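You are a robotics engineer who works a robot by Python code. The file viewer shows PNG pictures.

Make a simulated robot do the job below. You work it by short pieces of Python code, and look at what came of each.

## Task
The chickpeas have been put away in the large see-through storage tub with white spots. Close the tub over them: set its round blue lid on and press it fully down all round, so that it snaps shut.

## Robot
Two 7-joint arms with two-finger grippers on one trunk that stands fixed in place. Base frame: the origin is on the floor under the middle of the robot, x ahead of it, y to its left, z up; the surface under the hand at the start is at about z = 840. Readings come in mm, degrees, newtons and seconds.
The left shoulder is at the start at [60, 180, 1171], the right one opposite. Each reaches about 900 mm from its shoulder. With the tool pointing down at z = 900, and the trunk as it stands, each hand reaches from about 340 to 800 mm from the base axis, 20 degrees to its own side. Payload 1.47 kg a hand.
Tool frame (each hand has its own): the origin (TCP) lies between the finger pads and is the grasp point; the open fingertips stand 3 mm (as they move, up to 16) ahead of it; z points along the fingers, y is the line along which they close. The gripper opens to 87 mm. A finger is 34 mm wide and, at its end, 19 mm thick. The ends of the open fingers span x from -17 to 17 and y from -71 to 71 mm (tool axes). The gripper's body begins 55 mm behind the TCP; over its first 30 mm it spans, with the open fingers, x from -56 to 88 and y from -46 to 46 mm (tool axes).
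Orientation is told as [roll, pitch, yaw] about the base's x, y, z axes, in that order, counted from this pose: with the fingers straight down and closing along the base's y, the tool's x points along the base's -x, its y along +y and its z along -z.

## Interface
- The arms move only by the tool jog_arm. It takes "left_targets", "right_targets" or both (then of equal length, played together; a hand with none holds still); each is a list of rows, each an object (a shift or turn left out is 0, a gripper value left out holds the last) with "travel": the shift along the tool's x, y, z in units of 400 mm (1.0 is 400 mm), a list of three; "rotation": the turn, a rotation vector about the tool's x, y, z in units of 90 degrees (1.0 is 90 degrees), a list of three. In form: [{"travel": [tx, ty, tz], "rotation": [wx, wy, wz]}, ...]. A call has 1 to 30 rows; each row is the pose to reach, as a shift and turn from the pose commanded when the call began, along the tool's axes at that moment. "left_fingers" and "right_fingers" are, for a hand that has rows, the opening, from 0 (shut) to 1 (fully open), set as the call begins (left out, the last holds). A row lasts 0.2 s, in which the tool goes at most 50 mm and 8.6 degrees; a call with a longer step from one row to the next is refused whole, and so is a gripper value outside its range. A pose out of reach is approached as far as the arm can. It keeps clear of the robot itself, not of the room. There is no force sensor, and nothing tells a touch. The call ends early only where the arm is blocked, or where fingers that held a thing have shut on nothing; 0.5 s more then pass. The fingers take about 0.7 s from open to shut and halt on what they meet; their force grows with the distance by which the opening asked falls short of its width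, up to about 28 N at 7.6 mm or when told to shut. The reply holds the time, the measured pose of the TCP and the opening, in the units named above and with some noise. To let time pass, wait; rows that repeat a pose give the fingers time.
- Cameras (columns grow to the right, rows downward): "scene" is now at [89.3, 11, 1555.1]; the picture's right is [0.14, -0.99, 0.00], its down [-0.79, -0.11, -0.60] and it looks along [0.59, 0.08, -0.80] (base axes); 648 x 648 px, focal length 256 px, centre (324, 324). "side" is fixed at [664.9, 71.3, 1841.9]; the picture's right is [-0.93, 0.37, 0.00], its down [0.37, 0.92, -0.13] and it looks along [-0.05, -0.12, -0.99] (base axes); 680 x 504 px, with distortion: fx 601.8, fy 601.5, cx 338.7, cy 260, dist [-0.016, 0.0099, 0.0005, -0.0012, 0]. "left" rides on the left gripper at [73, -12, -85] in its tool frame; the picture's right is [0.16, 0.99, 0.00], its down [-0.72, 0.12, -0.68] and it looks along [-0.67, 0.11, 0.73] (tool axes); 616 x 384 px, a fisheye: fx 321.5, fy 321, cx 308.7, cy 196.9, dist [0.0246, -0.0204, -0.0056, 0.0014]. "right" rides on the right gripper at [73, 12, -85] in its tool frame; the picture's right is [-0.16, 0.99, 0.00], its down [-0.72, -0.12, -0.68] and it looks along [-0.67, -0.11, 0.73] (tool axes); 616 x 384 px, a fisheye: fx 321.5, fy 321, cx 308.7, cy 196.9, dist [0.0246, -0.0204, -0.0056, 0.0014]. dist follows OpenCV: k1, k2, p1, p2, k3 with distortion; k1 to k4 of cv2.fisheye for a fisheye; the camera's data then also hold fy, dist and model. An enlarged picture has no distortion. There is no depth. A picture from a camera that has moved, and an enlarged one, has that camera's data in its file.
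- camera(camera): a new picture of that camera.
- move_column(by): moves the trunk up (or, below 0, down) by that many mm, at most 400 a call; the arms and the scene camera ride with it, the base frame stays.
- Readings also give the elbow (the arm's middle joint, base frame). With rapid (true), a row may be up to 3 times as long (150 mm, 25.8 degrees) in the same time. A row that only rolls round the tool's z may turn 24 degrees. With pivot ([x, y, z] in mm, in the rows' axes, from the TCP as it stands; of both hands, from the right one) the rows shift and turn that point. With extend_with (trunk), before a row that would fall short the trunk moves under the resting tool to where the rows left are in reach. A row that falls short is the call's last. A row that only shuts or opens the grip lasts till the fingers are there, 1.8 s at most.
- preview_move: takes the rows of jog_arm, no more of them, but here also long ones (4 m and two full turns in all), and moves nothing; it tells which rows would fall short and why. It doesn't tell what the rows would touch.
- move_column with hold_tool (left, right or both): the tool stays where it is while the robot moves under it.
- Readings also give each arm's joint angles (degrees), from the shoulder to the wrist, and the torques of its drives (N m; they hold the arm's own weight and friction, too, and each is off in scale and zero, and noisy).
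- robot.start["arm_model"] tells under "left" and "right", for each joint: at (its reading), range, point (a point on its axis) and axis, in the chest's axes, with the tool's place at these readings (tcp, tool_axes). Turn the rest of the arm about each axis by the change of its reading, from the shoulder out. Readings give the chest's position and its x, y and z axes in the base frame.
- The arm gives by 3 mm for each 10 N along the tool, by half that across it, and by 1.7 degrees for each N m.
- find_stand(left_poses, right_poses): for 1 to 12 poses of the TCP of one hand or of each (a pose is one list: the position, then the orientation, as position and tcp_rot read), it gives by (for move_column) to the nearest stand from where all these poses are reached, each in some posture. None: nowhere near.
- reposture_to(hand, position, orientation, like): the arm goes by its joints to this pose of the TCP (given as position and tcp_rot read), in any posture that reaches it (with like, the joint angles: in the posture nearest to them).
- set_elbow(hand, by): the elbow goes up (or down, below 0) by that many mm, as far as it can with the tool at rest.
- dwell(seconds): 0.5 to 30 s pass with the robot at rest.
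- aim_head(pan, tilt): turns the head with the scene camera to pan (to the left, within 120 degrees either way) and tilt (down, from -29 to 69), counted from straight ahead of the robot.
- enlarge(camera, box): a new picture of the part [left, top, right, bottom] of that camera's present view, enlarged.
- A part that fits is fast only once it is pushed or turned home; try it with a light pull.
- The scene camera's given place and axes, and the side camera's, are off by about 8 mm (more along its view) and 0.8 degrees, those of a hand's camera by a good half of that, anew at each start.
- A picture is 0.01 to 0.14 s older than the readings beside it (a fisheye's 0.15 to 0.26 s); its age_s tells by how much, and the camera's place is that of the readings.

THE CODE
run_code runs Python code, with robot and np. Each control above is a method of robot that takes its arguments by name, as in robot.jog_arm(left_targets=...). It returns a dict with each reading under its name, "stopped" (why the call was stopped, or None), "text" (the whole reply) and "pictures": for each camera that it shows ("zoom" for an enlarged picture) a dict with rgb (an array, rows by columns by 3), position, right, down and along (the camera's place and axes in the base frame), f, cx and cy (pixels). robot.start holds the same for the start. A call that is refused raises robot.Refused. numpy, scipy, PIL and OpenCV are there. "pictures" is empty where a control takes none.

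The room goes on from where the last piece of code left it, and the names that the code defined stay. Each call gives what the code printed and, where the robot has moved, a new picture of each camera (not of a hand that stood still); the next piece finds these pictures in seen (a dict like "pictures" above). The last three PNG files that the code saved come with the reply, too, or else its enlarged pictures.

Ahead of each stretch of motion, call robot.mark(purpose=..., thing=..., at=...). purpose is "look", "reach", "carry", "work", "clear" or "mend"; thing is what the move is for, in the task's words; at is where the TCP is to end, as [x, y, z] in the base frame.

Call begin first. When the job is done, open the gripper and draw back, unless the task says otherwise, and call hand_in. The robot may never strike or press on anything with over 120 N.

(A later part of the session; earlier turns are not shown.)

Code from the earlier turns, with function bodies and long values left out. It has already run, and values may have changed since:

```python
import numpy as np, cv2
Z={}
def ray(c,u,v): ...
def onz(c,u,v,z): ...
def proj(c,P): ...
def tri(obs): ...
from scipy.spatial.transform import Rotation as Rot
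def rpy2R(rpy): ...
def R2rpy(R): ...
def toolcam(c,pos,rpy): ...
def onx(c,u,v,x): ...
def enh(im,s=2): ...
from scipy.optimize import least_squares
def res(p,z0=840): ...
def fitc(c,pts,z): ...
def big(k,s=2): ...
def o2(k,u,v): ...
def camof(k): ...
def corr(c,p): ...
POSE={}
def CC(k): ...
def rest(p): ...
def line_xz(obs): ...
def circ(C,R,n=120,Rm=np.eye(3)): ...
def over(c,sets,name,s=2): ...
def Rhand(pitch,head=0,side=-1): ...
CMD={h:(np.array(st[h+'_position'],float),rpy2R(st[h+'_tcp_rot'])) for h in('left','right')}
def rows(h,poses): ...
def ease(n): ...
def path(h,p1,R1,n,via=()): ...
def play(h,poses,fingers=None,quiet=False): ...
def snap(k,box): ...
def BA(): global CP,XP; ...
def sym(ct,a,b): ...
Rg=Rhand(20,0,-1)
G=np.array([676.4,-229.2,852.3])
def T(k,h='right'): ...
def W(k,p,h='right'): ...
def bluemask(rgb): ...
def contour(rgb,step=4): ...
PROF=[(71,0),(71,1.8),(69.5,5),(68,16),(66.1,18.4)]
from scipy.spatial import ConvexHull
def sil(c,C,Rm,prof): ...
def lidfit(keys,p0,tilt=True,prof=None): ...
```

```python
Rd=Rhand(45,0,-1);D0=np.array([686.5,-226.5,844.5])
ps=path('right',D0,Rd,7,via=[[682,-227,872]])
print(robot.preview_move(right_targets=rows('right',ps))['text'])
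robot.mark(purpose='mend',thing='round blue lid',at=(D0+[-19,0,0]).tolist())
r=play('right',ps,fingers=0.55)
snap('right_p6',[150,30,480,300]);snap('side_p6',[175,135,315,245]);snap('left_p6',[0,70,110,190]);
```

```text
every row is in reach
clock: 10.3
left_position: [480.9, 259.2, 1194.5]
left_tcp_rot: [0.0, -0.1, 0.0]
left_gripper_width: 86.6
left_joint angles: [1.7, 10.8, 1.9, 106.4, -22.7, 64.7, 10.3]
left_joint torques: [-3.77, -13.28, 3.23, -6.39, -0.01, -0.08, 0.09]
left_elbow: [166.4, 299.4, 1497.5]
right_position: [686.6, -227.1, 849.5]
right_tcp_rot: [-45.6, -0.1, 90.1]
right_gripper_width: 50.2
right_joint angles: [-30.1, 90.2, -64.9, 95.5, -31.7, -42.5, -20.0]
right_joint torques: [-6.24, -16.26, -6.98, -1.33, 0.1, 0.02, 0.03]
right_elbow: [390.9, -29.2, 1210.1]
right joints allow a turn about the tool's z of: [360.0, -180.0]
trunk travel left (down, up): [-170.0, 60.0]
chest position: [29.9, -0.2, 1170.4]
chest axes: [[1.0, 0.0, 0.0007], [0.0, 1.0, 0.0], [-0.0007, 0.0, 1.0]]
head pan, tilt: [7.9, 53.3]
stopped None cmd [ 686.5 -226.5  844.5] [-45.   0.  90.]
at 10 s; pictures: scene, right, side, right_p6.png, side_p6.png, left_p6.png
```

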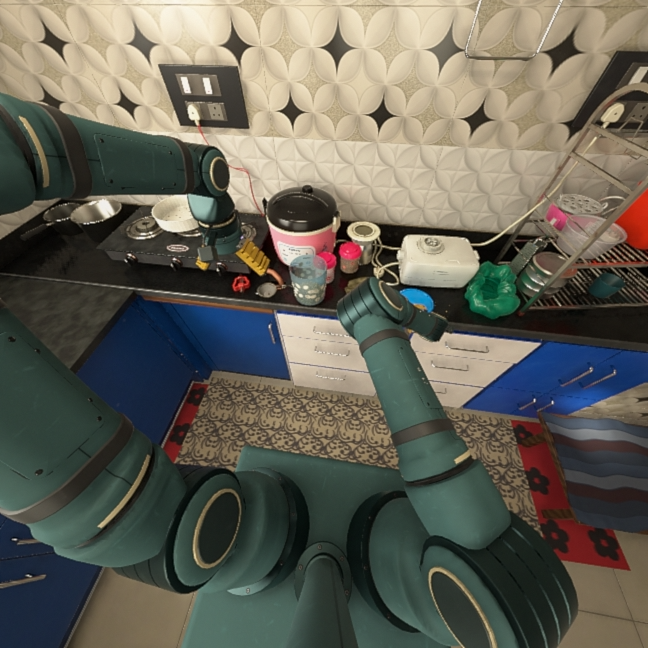

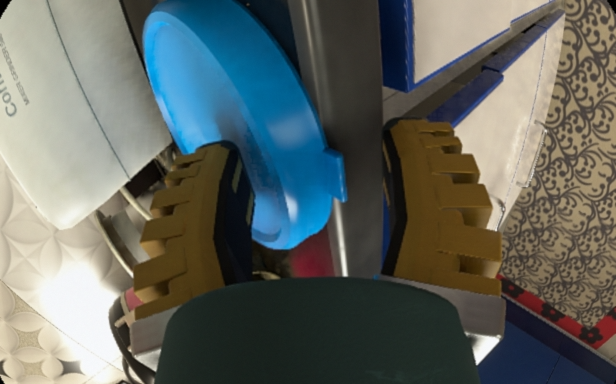

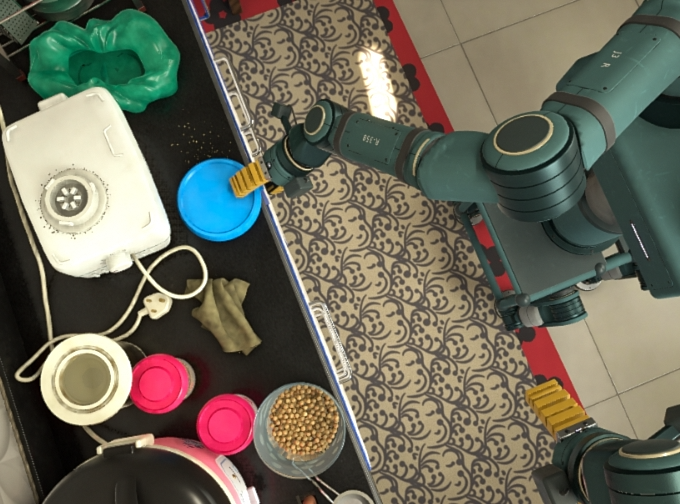

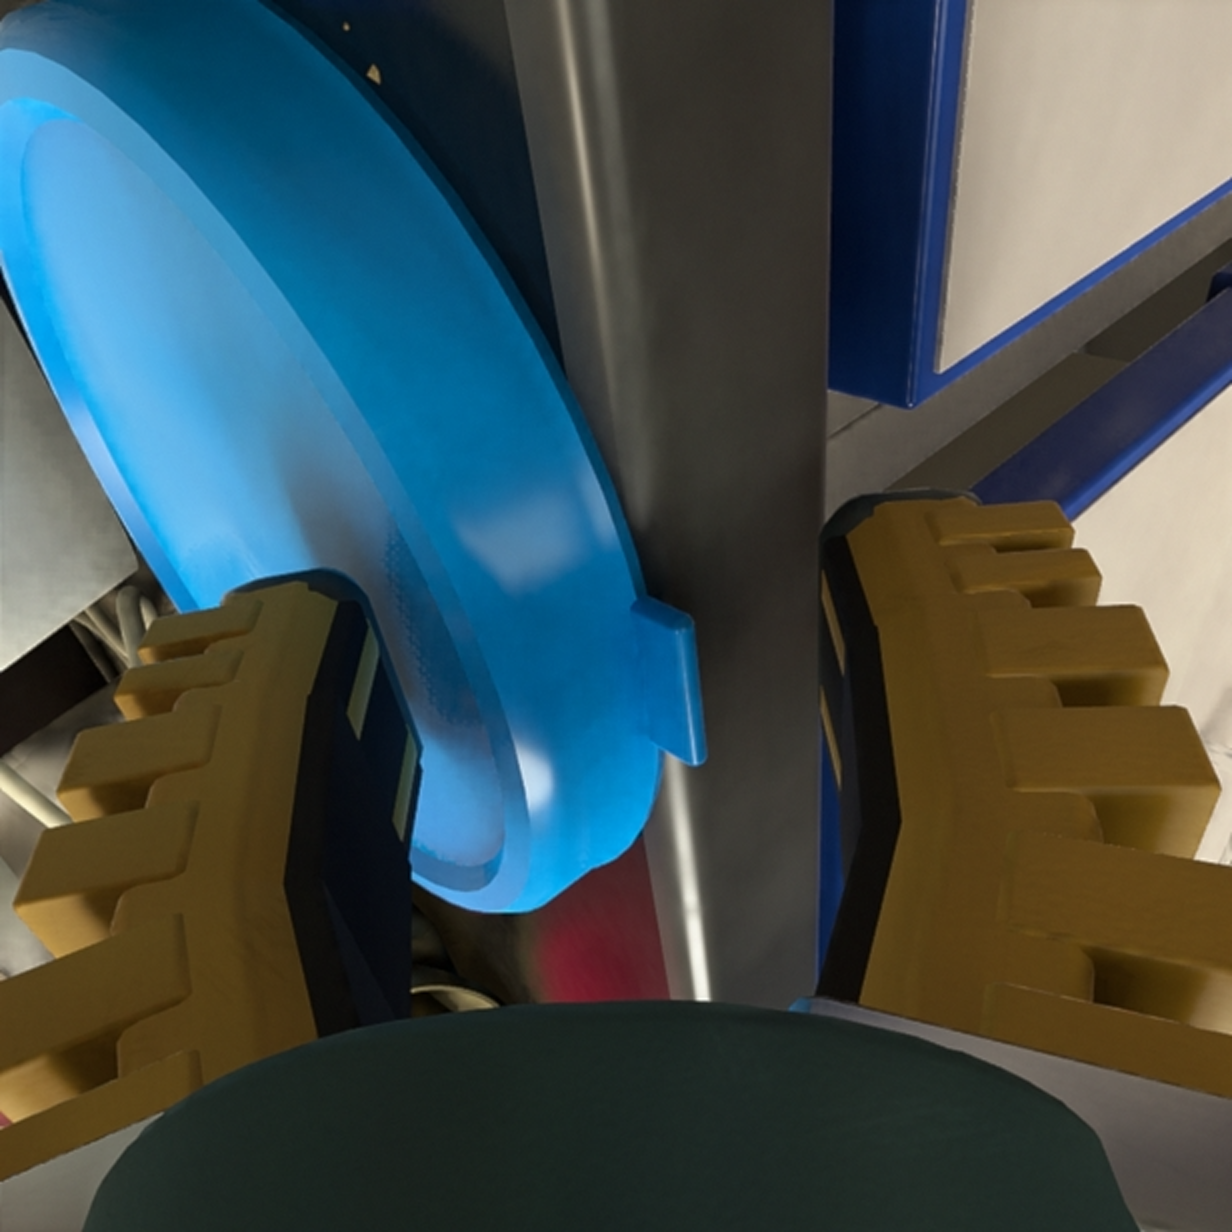

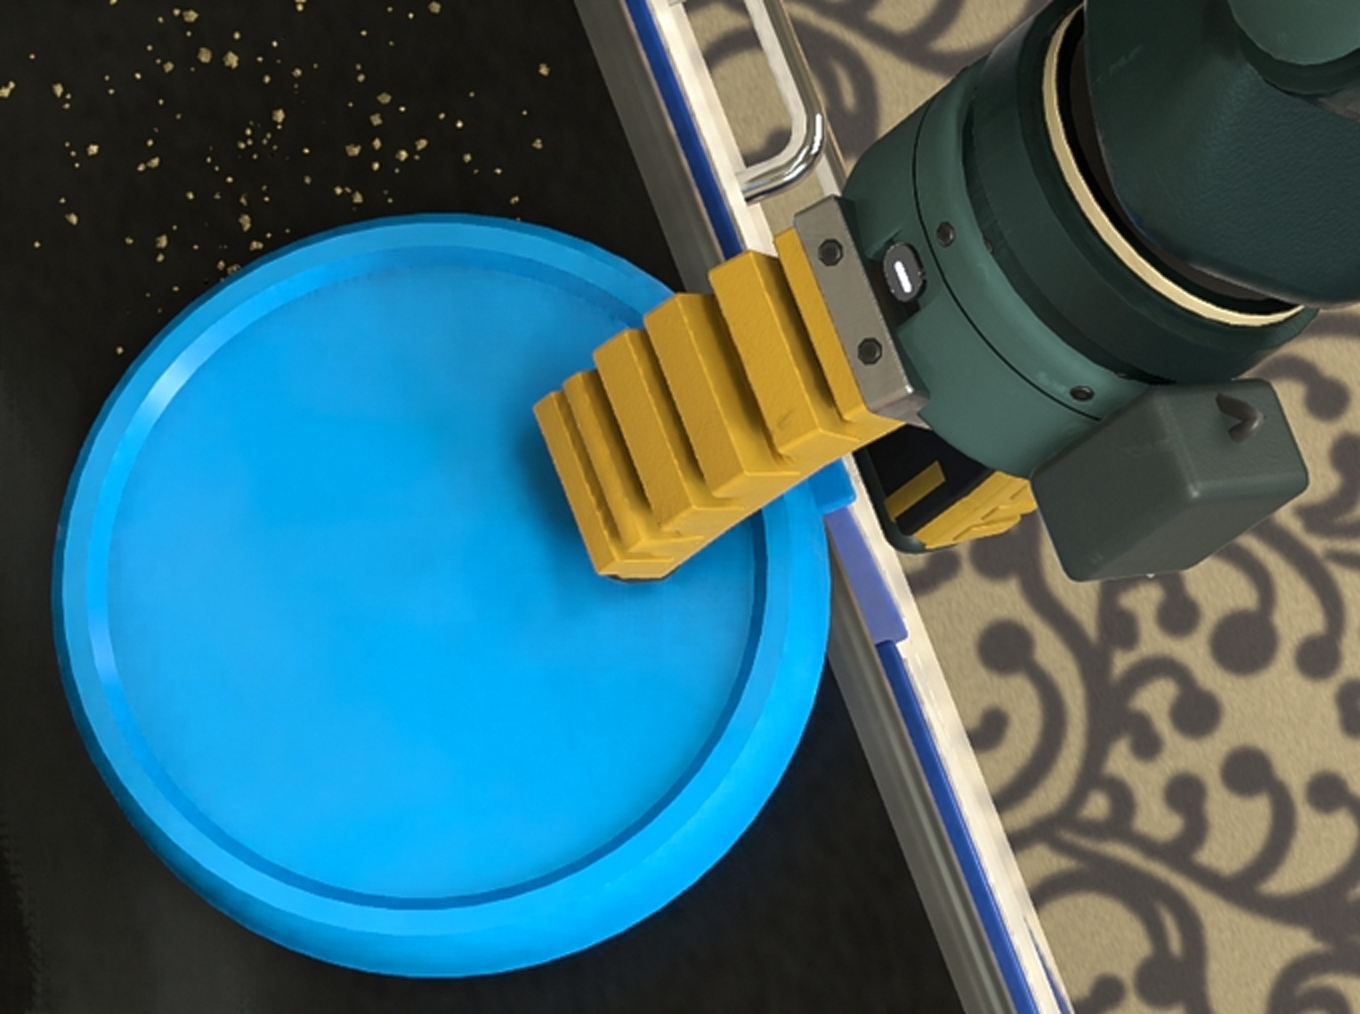

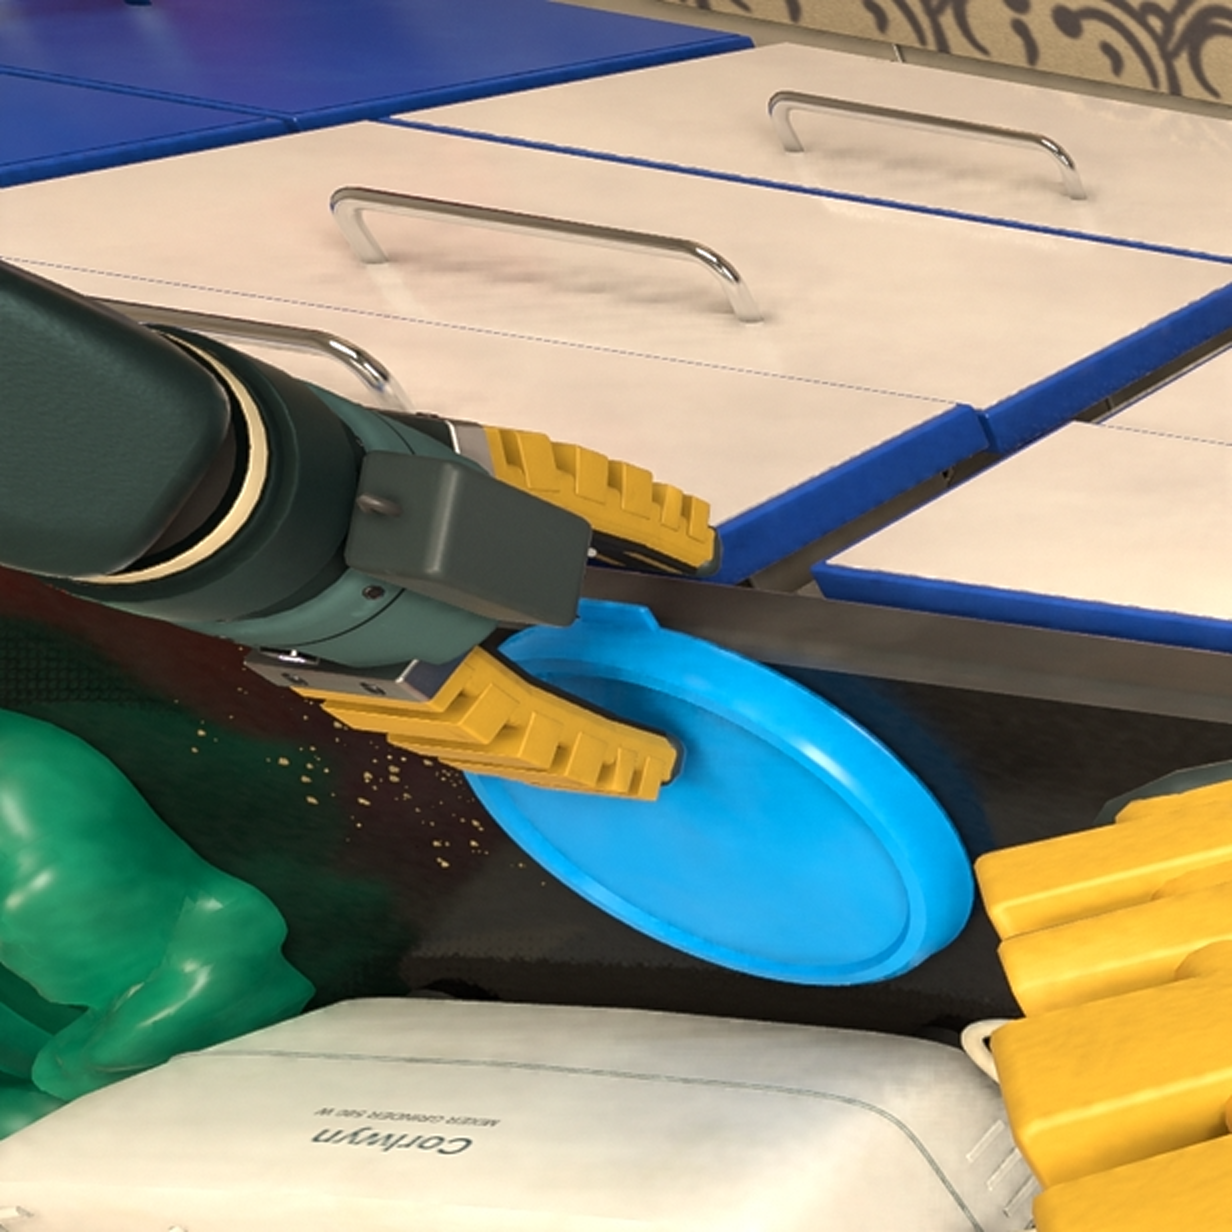

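```python
D1=D0+[-20,0,2]
r=play('right',path('right',D1,Rd,5))
snap('right_p7',[150,30,480,300]);snap('side_p7',[175,135,315,245]);snap('left_p7',[0,70,110,190]);
print(lidfit(['side_p6','left_p6'],[755,-230,839.5,0,0],tilt=False))
print(lidfit(['side_p7','left_p7'],[738,-230,839.5,0,0],tilt=False))
print(lidfit(['side_p7','left_p7'],[738,-230,839.5,0,0]))
```

```text
clock: 11.5
left_position: [481.7, 258.6, 1195.1]
left_tcp_rot: [0.0, 0.0, 0.0]
left_gripper_width: 86.6
left_joint angles: [1.7, 10.8, 1.9, 106.4, -22.7, 64.7, 10.3]
left_joint torques: [-3.8, -14.09, 3.23, -6.64, 0.08, 0.03, 0.03]
left_elbow: [166.4, 299.4, 1497.5]
right_position: [668.4, -227.3, 847.0]
right_tcp_rot: [-45.3, 0.0, 90.1]
right_gripper_width: 50.2
right_joint angles: [-31.7, 90.0, -64.9, 99.7, -30.2, -44.5, -21.6]
right_joint torques: [-6.07, -16.86, -8.39, -0.45, 0.15, 0.04, -0.01]
right_elbow: [388.9, -22.5, 1212.3]
right joints allow a turn about the tool's z of: [360.0, -180.0]
trunk travel left (down, up): [-170.0, 60.0]
chest position: [29.3, 0.2, 1170.1]
chest axes: [[1.0, 0.0, 0.0001], [0.0, 1.0, -0.0001], [-0.0001, 0.0001, 1.0]]
head pan, tilt: [7.9, 53.3]
stopped None cmd [ 666.5 -226.5  846.5] [-45.  -0.  90.]
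(array([ 756. , -228.9,  839.5,   -0. ,   -0. ]), np.float64(0.01), np.float64(-0.0))
(array([ 739.4, -227.9,  839.5,   -0. ,   -0. ]), np.float64(0.02), np.float64(-0.0))
(array([ 739.1, -227.5,  841. ,   -1.5,    0.5]), np.float64(0.49), np.float64(-0.15))
at 12 s; pictures: scene, right, side, right_p7.png, side_p7.png, left_p7.png
```

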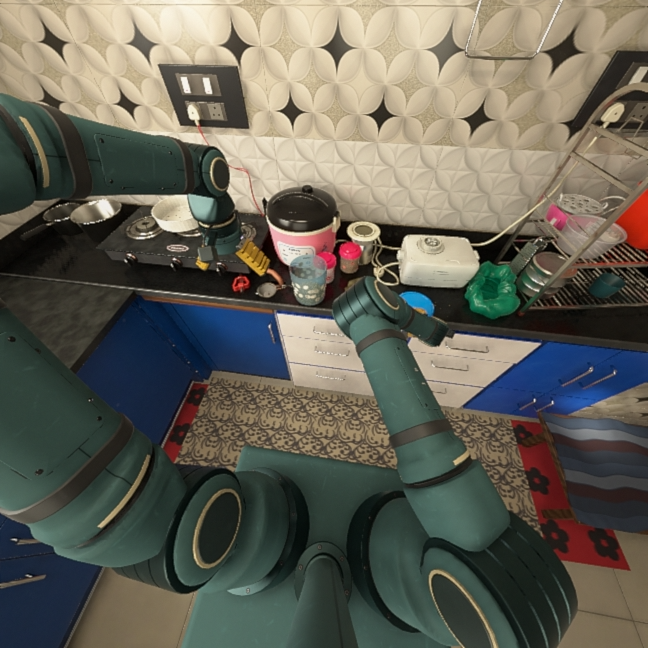

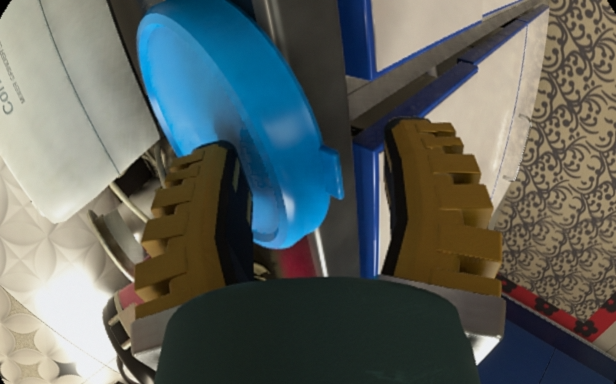

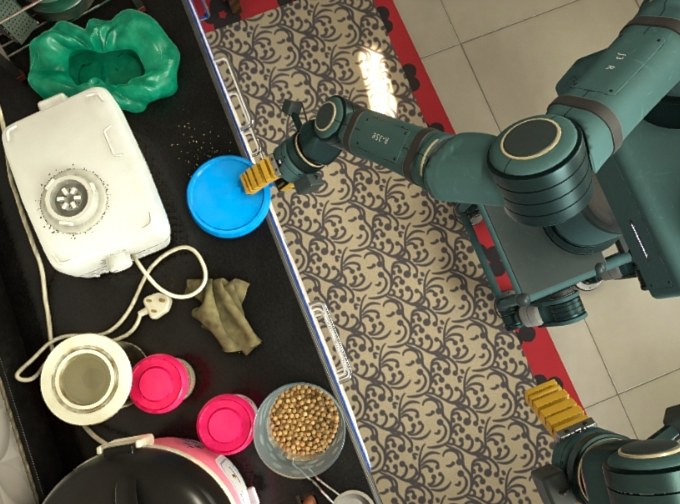

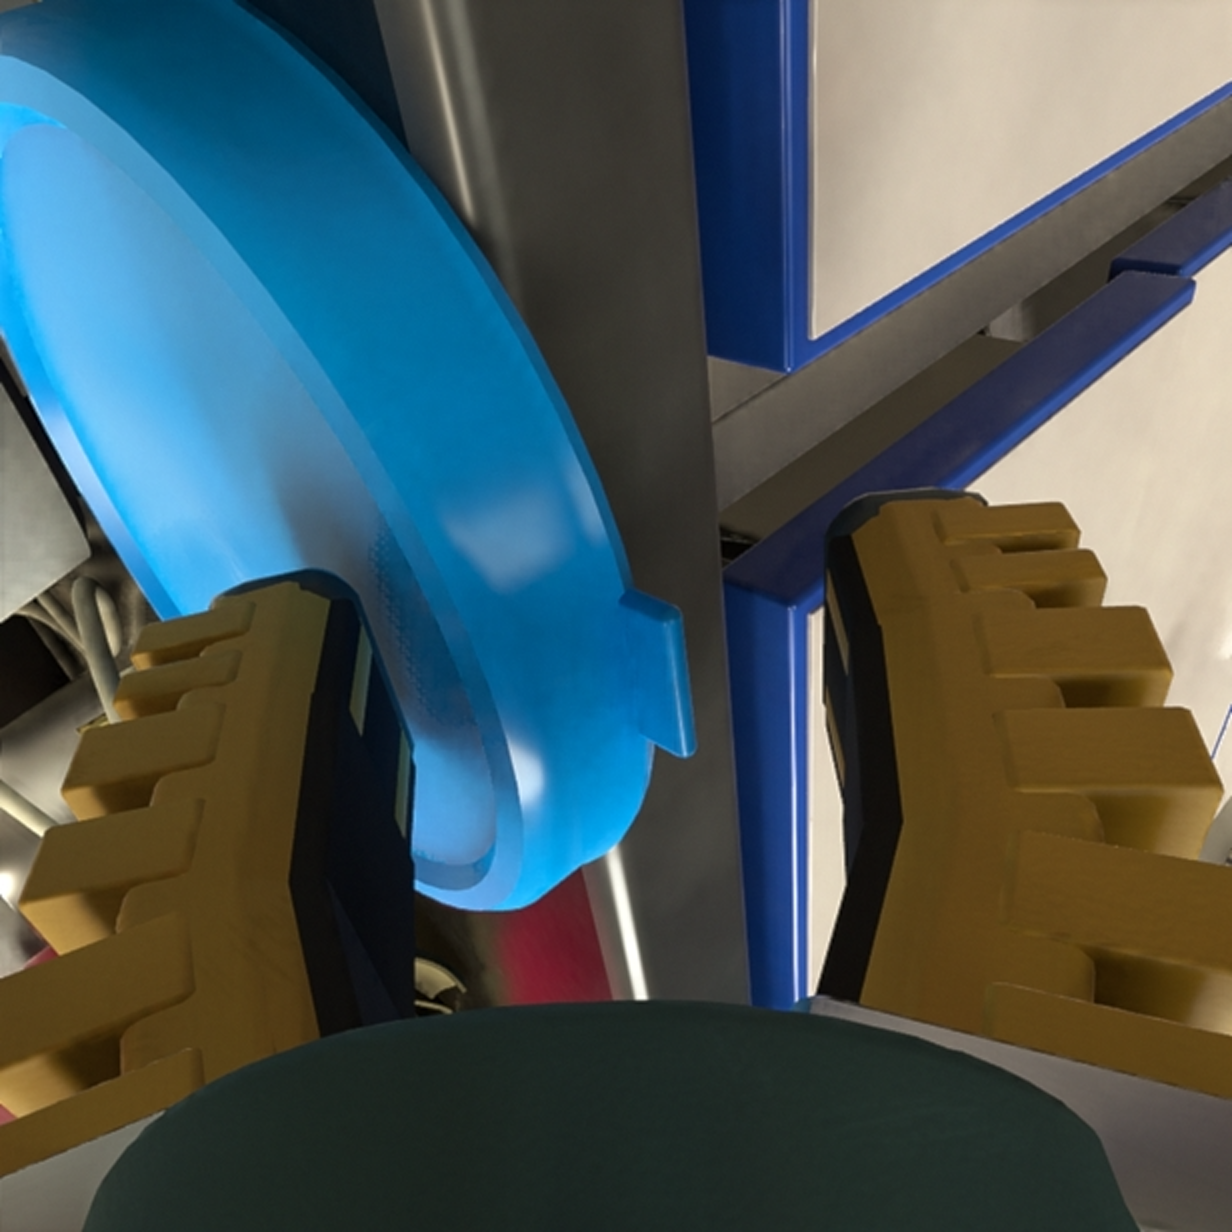

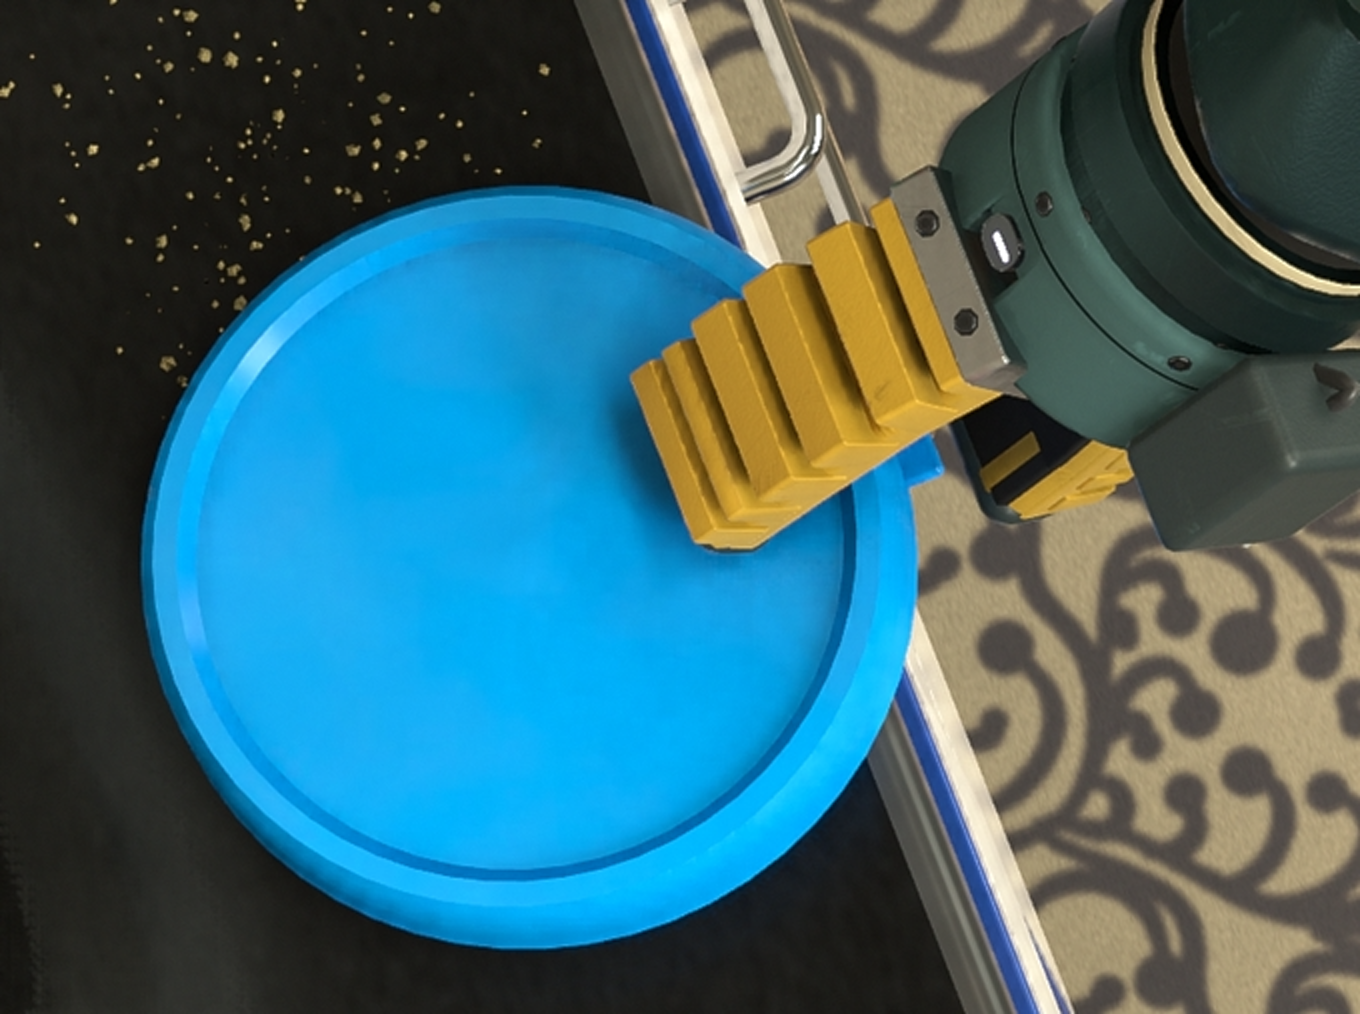

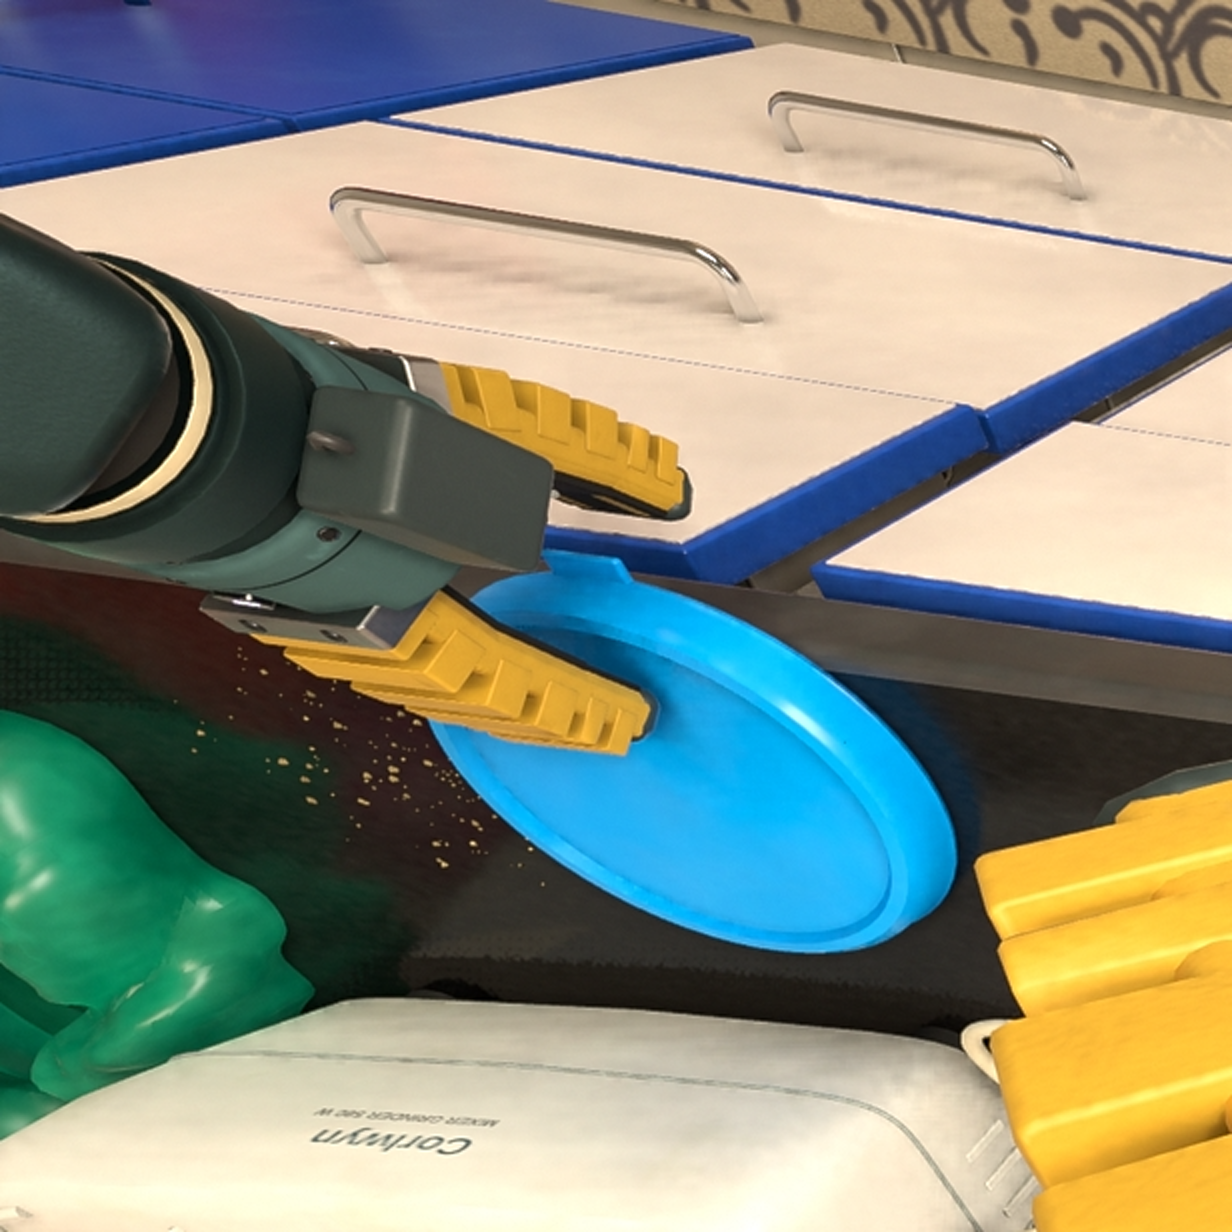

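```python
Rg=Rhand(6,0,-1);G=np.array([665.8,-227.2,850.3])
ps=path('right',G,Rg,8,via=[D1+[3,0,14]])
print(robot.preview_move(right_targets=rows('right',ps))['text'])
robot.mark(purpose='mend',thing='round blue lid',at=G.tolist())
r=play('right',ps)
snap('right_p8',[150,30,480,300]);snap('side_p8',[175,135,315,245]);snap('left_p8',[0,70,110,190]);
print(lidfit(['side_p8','left_p8'],[738,-230,839.5,0,0],tilt=False))
```

```text
every row is in reach
clock: 13.5
left_position: [481.8, 258.6, 1195.0]
left_tcp_rot: [0.0, 0.0, 0.0]
left_gripper_width: 86.6
left_joint angles: [2.7, 10.8, 2.9, 106.4, -22.9, 64.7, 10.5]
left_joint torques: [-3.69, -14.35, 3.27, -7.46, 0.06, 0.05, 0.03]
left_elbow: [164.8, 304.8, 1498.9]
right_position: [666.2, -226.7, 851.0]
right_tcp_rot: [-84.1, 0.3, 89.9]
right_gripper_width: 49.5
right_joint angles: [-27.3, 102.6, -59.0, 98.6, 20.0, -76.4, -47.6]
right_joint torques: [-6.49, -18.43, -8.85, -0.56, 0.88, -0.81, 0.04]
right_elbow: [387.9, -19.8, 1124.3]
right joints allow a turn about the tool's z of: [360.0, -140.0]
trunk travel left (down, up): [-170.0, 60.0]
chest position: [29.4, 0.2, 1170.4]
chest axes: [[1.0, 0.0, 0.0], [0.0, 1.0, -0.0001], [0.0, 0.0001, 1.0]]
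head pan, tilt: [7.9, 53.3]
stopped None cmd [ 665.8 -227.2  850.3] [-84.   0.  90.]
(array([ 737.4, -228.1,  839.5,   -0. ,   -0. ]), np.float64(0.02), np.float64(-0.01))
at 14 s; pictures: scene, right, side, right_p8.png, side_p8.png, left_p8.png
```

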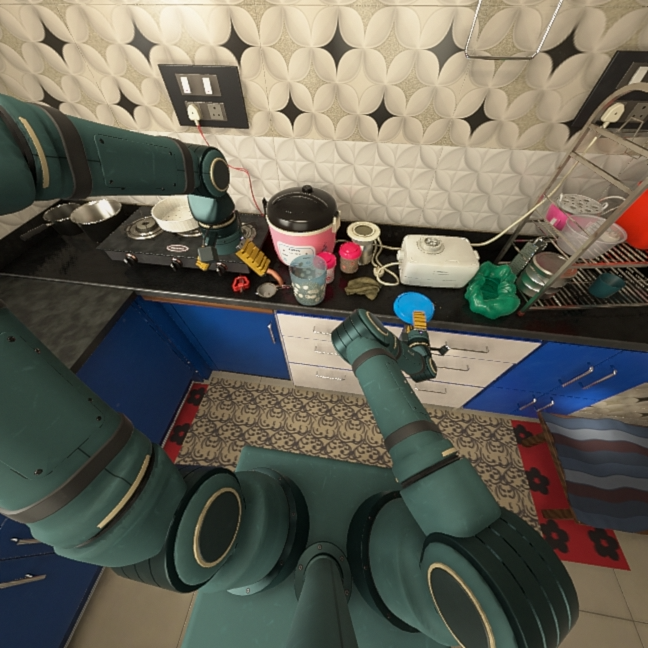

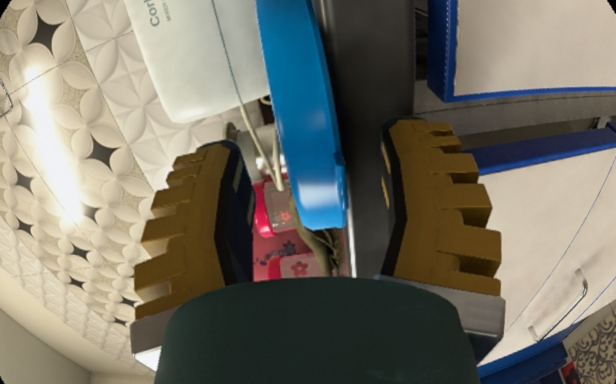

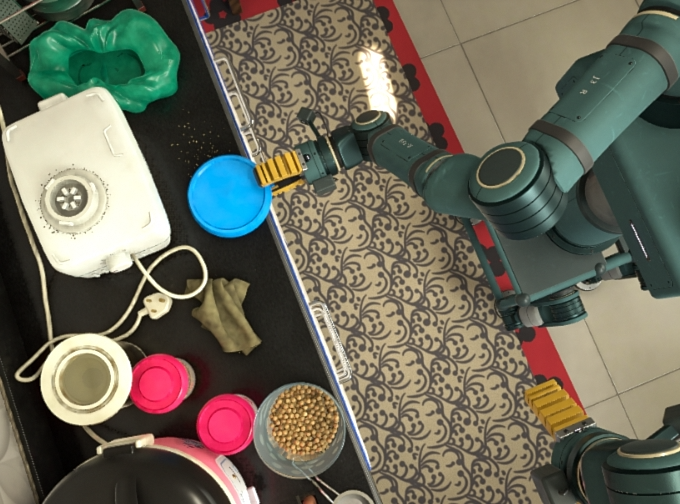

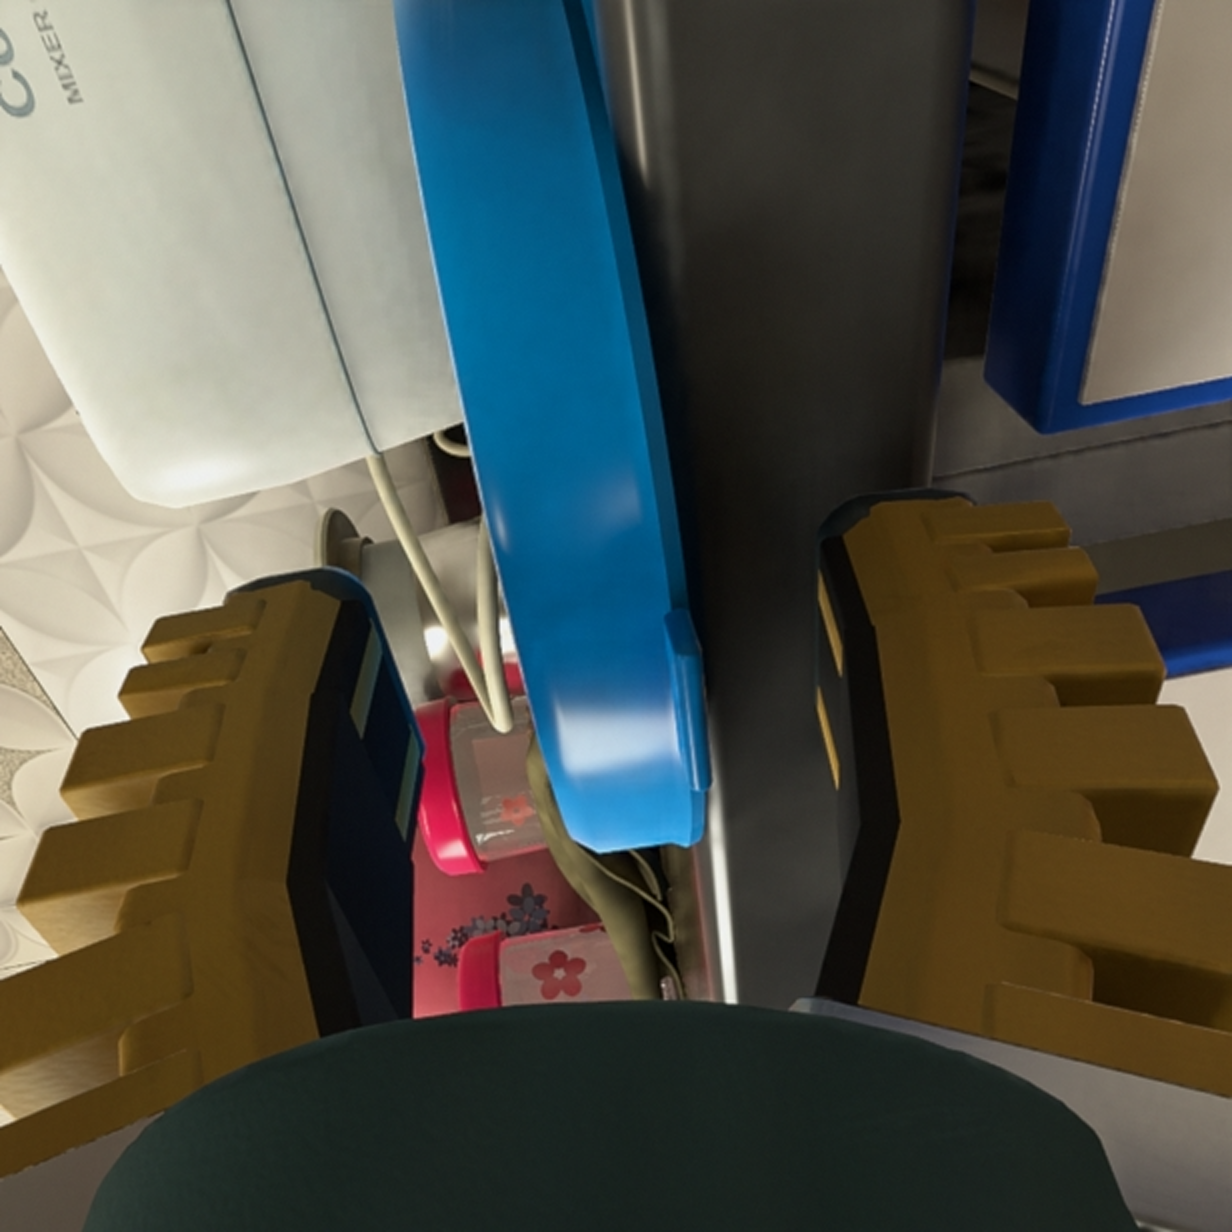

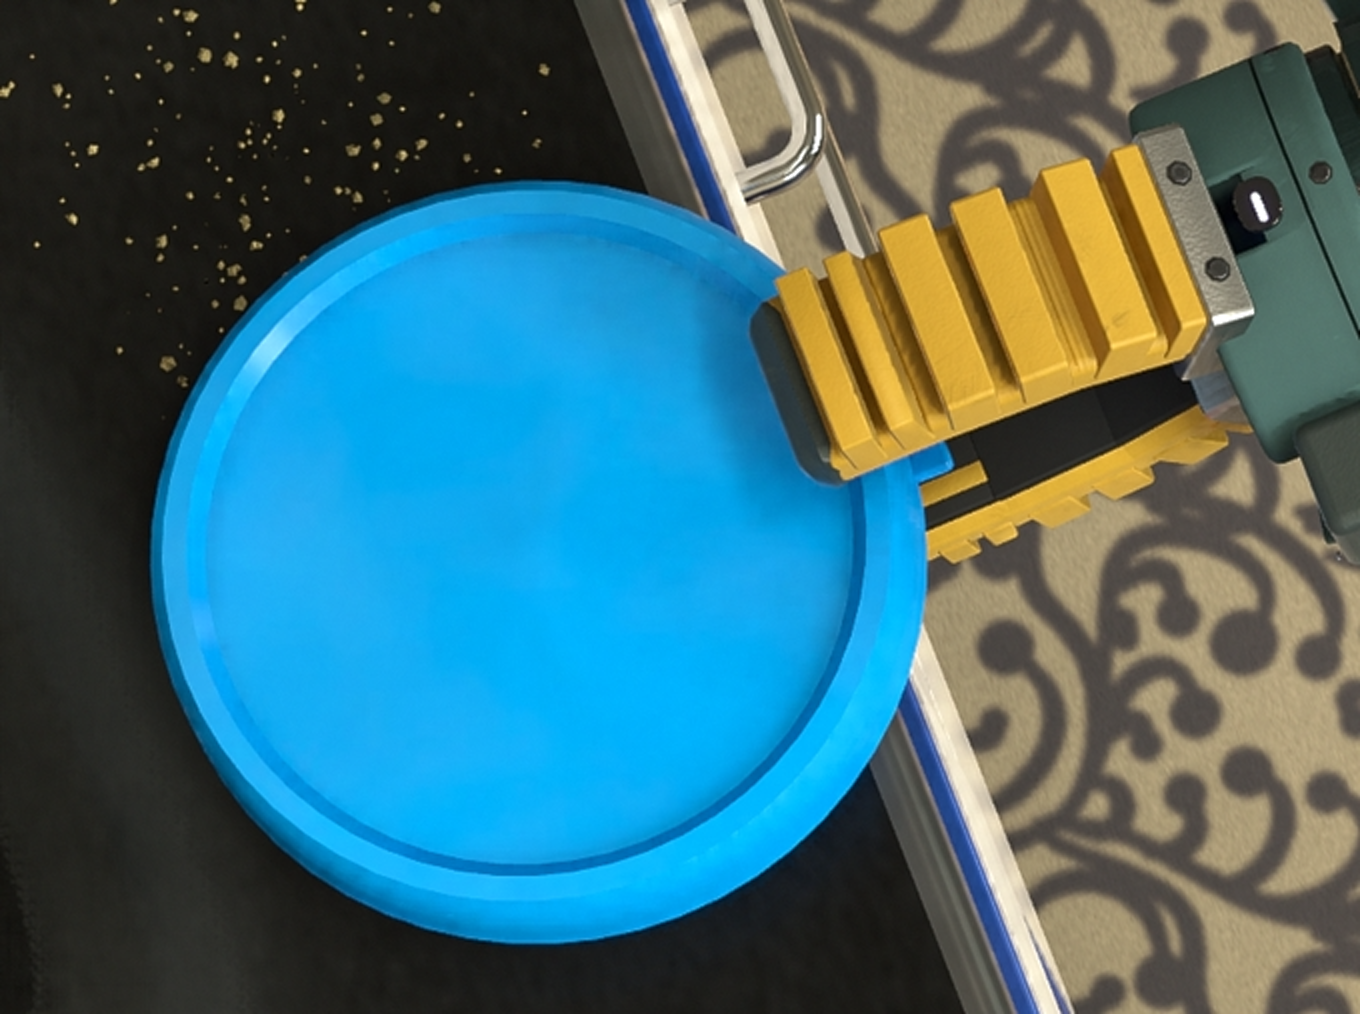

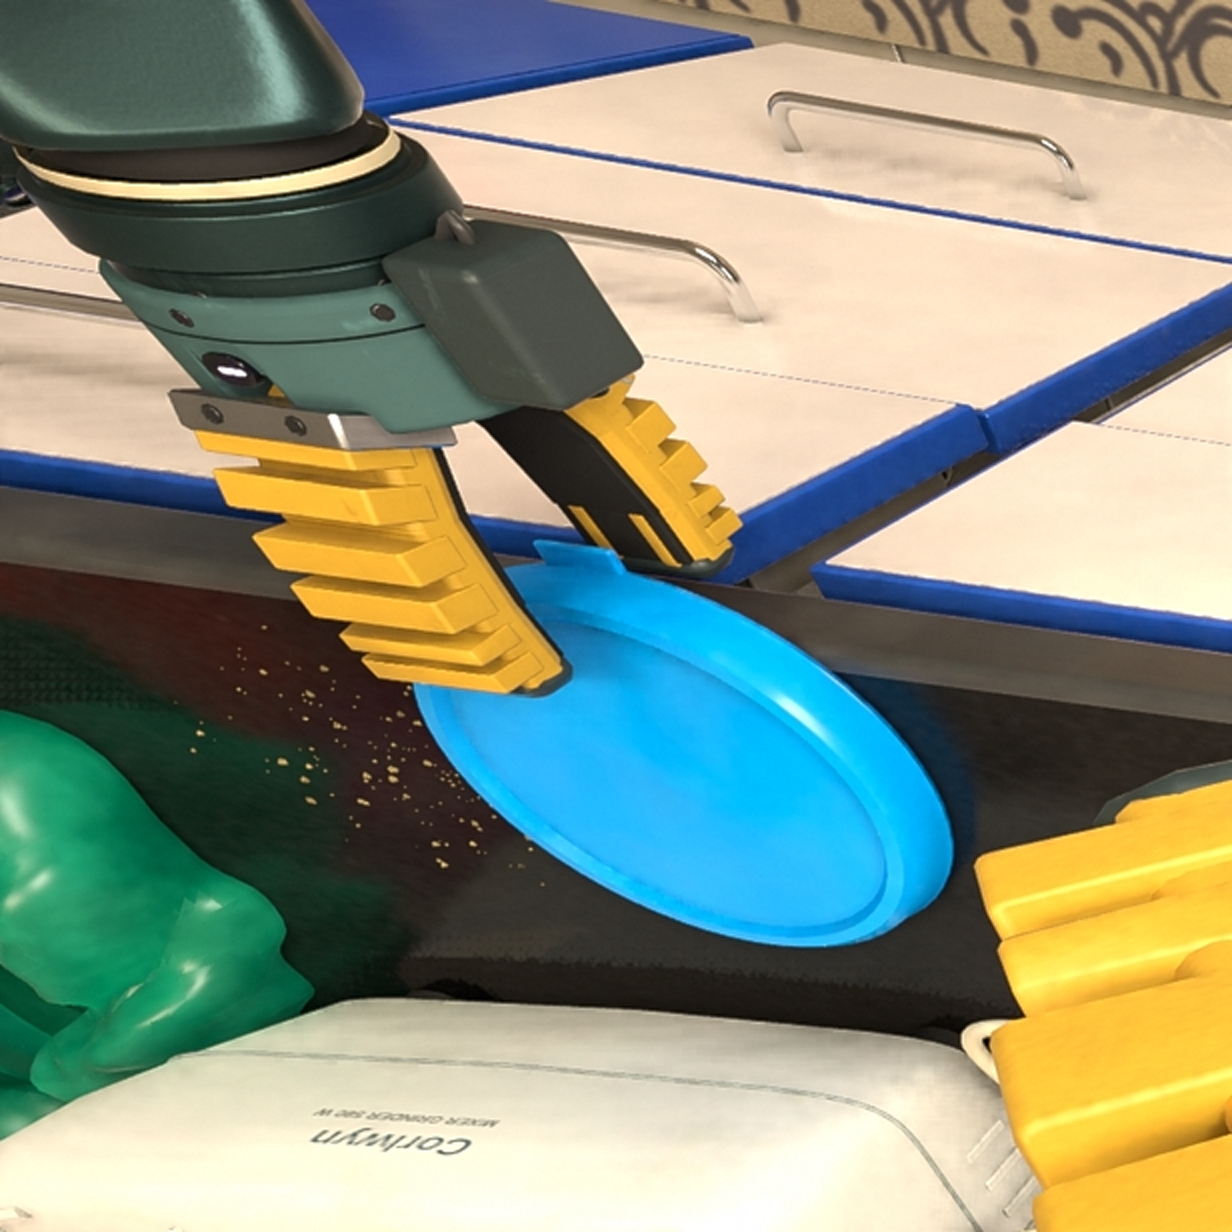

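```python
def tabfit(k,a,b):
    ct=T(k)
    s=least_squares(lambda p:np.r_[proj(ct,p+[10.3,0,0])[0]-np.array(a)/2,proj(ct,p-[10.3,0,0])[0]-np.array(b)/2],[0,10,0.]);return s.x,s.fun.round(1)
print(tabfit('right_p8',(690,654),(702,786)))
print(tabfit('right_p3',(689,590),(701,736)))
for k,C in(('right_p3',[751.5,-230.2,838.7]),('right_p8',[737.4,-228.1,839.])):
    P=np.array(C)+[-77,0,1.3];print(k,rpy2R(POSE[k]['right_tcp_rot']).T@(P-POSE[k]['right_position']),proj(CC(k),[P+[0,-10.3,0],P+[0,10.3,0]])*2)
PROF=[(70.8,0),(70.8,1.8),(69.8,15),(66.1,18.6)]
for ks in (['side_lid2'],['side_p3'],['side_p4'],['side_p8']): print(ks,lidfit(ks,[745,-230,839.,0,0],tilt=False))
over(CC('right_p8'),[circ([737.4,-228.1,839+z],r,240) for r,z in PROF],'o1')
```

```text
(array([-1.6, 12. ,  0.2]), array([-0.4,  0. ,  0.4, -0. ]))
(array([-5.4, 12.8,  6.7]), array([-0.3,  0. ,  0.3, -0. ]))
right_p3 [-0.1 13.2  2.2] [[693.2 572.8]
 [706.3 728.8]]
right_p8 [ 1.4 11.2 -4.7] [[683.2 661.8]
 [697.3 799.3]]
['side_lid2'] (array([ 750.3, -229.8,  839. ,    0. ,    0. ]), np.float64(0.01), np.float64(0.0))
['side_p3'] (array([ 750.3, -229.8,  839. ,    0. ,    0. ]), np.float64(0.01), np.float64(0.0))
['side_p4'] (array([ 751.9, -230. ,  839. ,    0. ,    0. ]), np.float64(0.01), np.float64(0.0))
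['side_p8'] (array([ 736.8, -227.3,  839. ,    0. ,    0. ]), np.float64(0.01), np.float64(0.0))
at 14 s; pictures: o1.png
```

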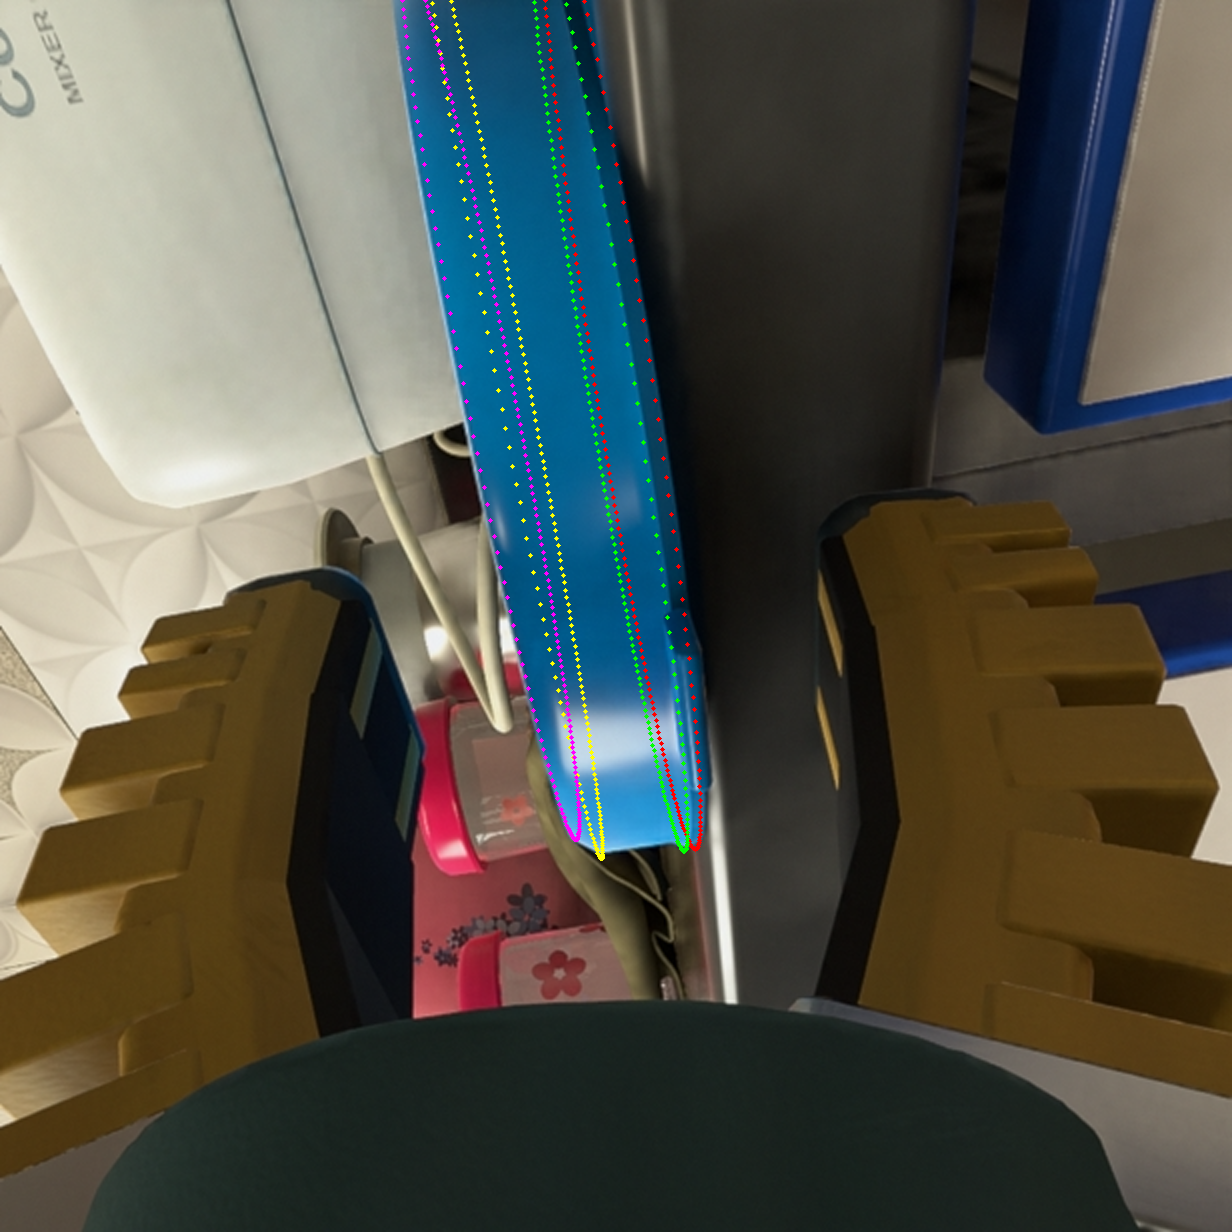

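```python
G=G+[-2,0,-0.7]
r=play('right',[(G,Rg)]*3,fingers=0.0)
snap('right_p9',[170,40,470,300]);snap('side_p9',[175,135,315,245]);snap('left_p9',[0,70,110,190]);
print(lidfit(['side_p9'],[738,-230,839.,0,0],tilt=False))
print(lidfit(['side_p9','left_p9','right_p9'],[738,-230,839.,0,0]))
```

```text
clock: 14.4
left_position: [481.8, 258.5, 1195.1]
left_tcp_rot: [0.0, 0.0, 0.0]
left_gripper_width: 86.6
left_joint angles: [2.7, 10.8, 2.9, 106.4, -22.9, 64.7, 10.5]
left_joint torques: [-4.13, -14.24, 3.64, -7.33, 0.07, 0.04, 0.05]
left_elbow: [164.8, 304.8, 1498.9]
right_position: [663.3, -226.6, 852.1]
right_tcp_rot: [-84.3, 0.3, 90.0]
right_gripper_width: 9.4
right_joint angles: [-27.4, 102.7, -58.8, 98.9, 20.4, -76.8, -47.6]
right_joint torques: [-7.4, -17.28, -8.11, -0.04, 0.58, -0.66, -0.03]
right_elbow: [386.7, -25.0, 1124.5]
right joints allow a turn about the tool's z of: [360.0, -140.0]
trunk travel left (down, up): [-170.0, 60.0]
chest position: [29.3, 0.1, 1170.5]
chest axes: [[1.0, 0.0, 0.0001], [0.0, 1.0, 0.0], [-0.0001, 0.0, 1.0]]
head pan, tilt: [7.9, 53.3]
stopped None cmd [ 663.8 -227.2  849.6] [-84.   0.  90.]
(array([ 738.8, -227.1,  839. ,    0. ,    0. ]), np.float64(0.01), np.float64(0.0))
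(array([ 739.3, -226.9,  840.6,    0.2,   -1.7]), np.float64(0.68), np.float64(-0.19))
at 14 s; pictures: scene, right, side, right_p9.png, side_p9.png, left_p9.png
```

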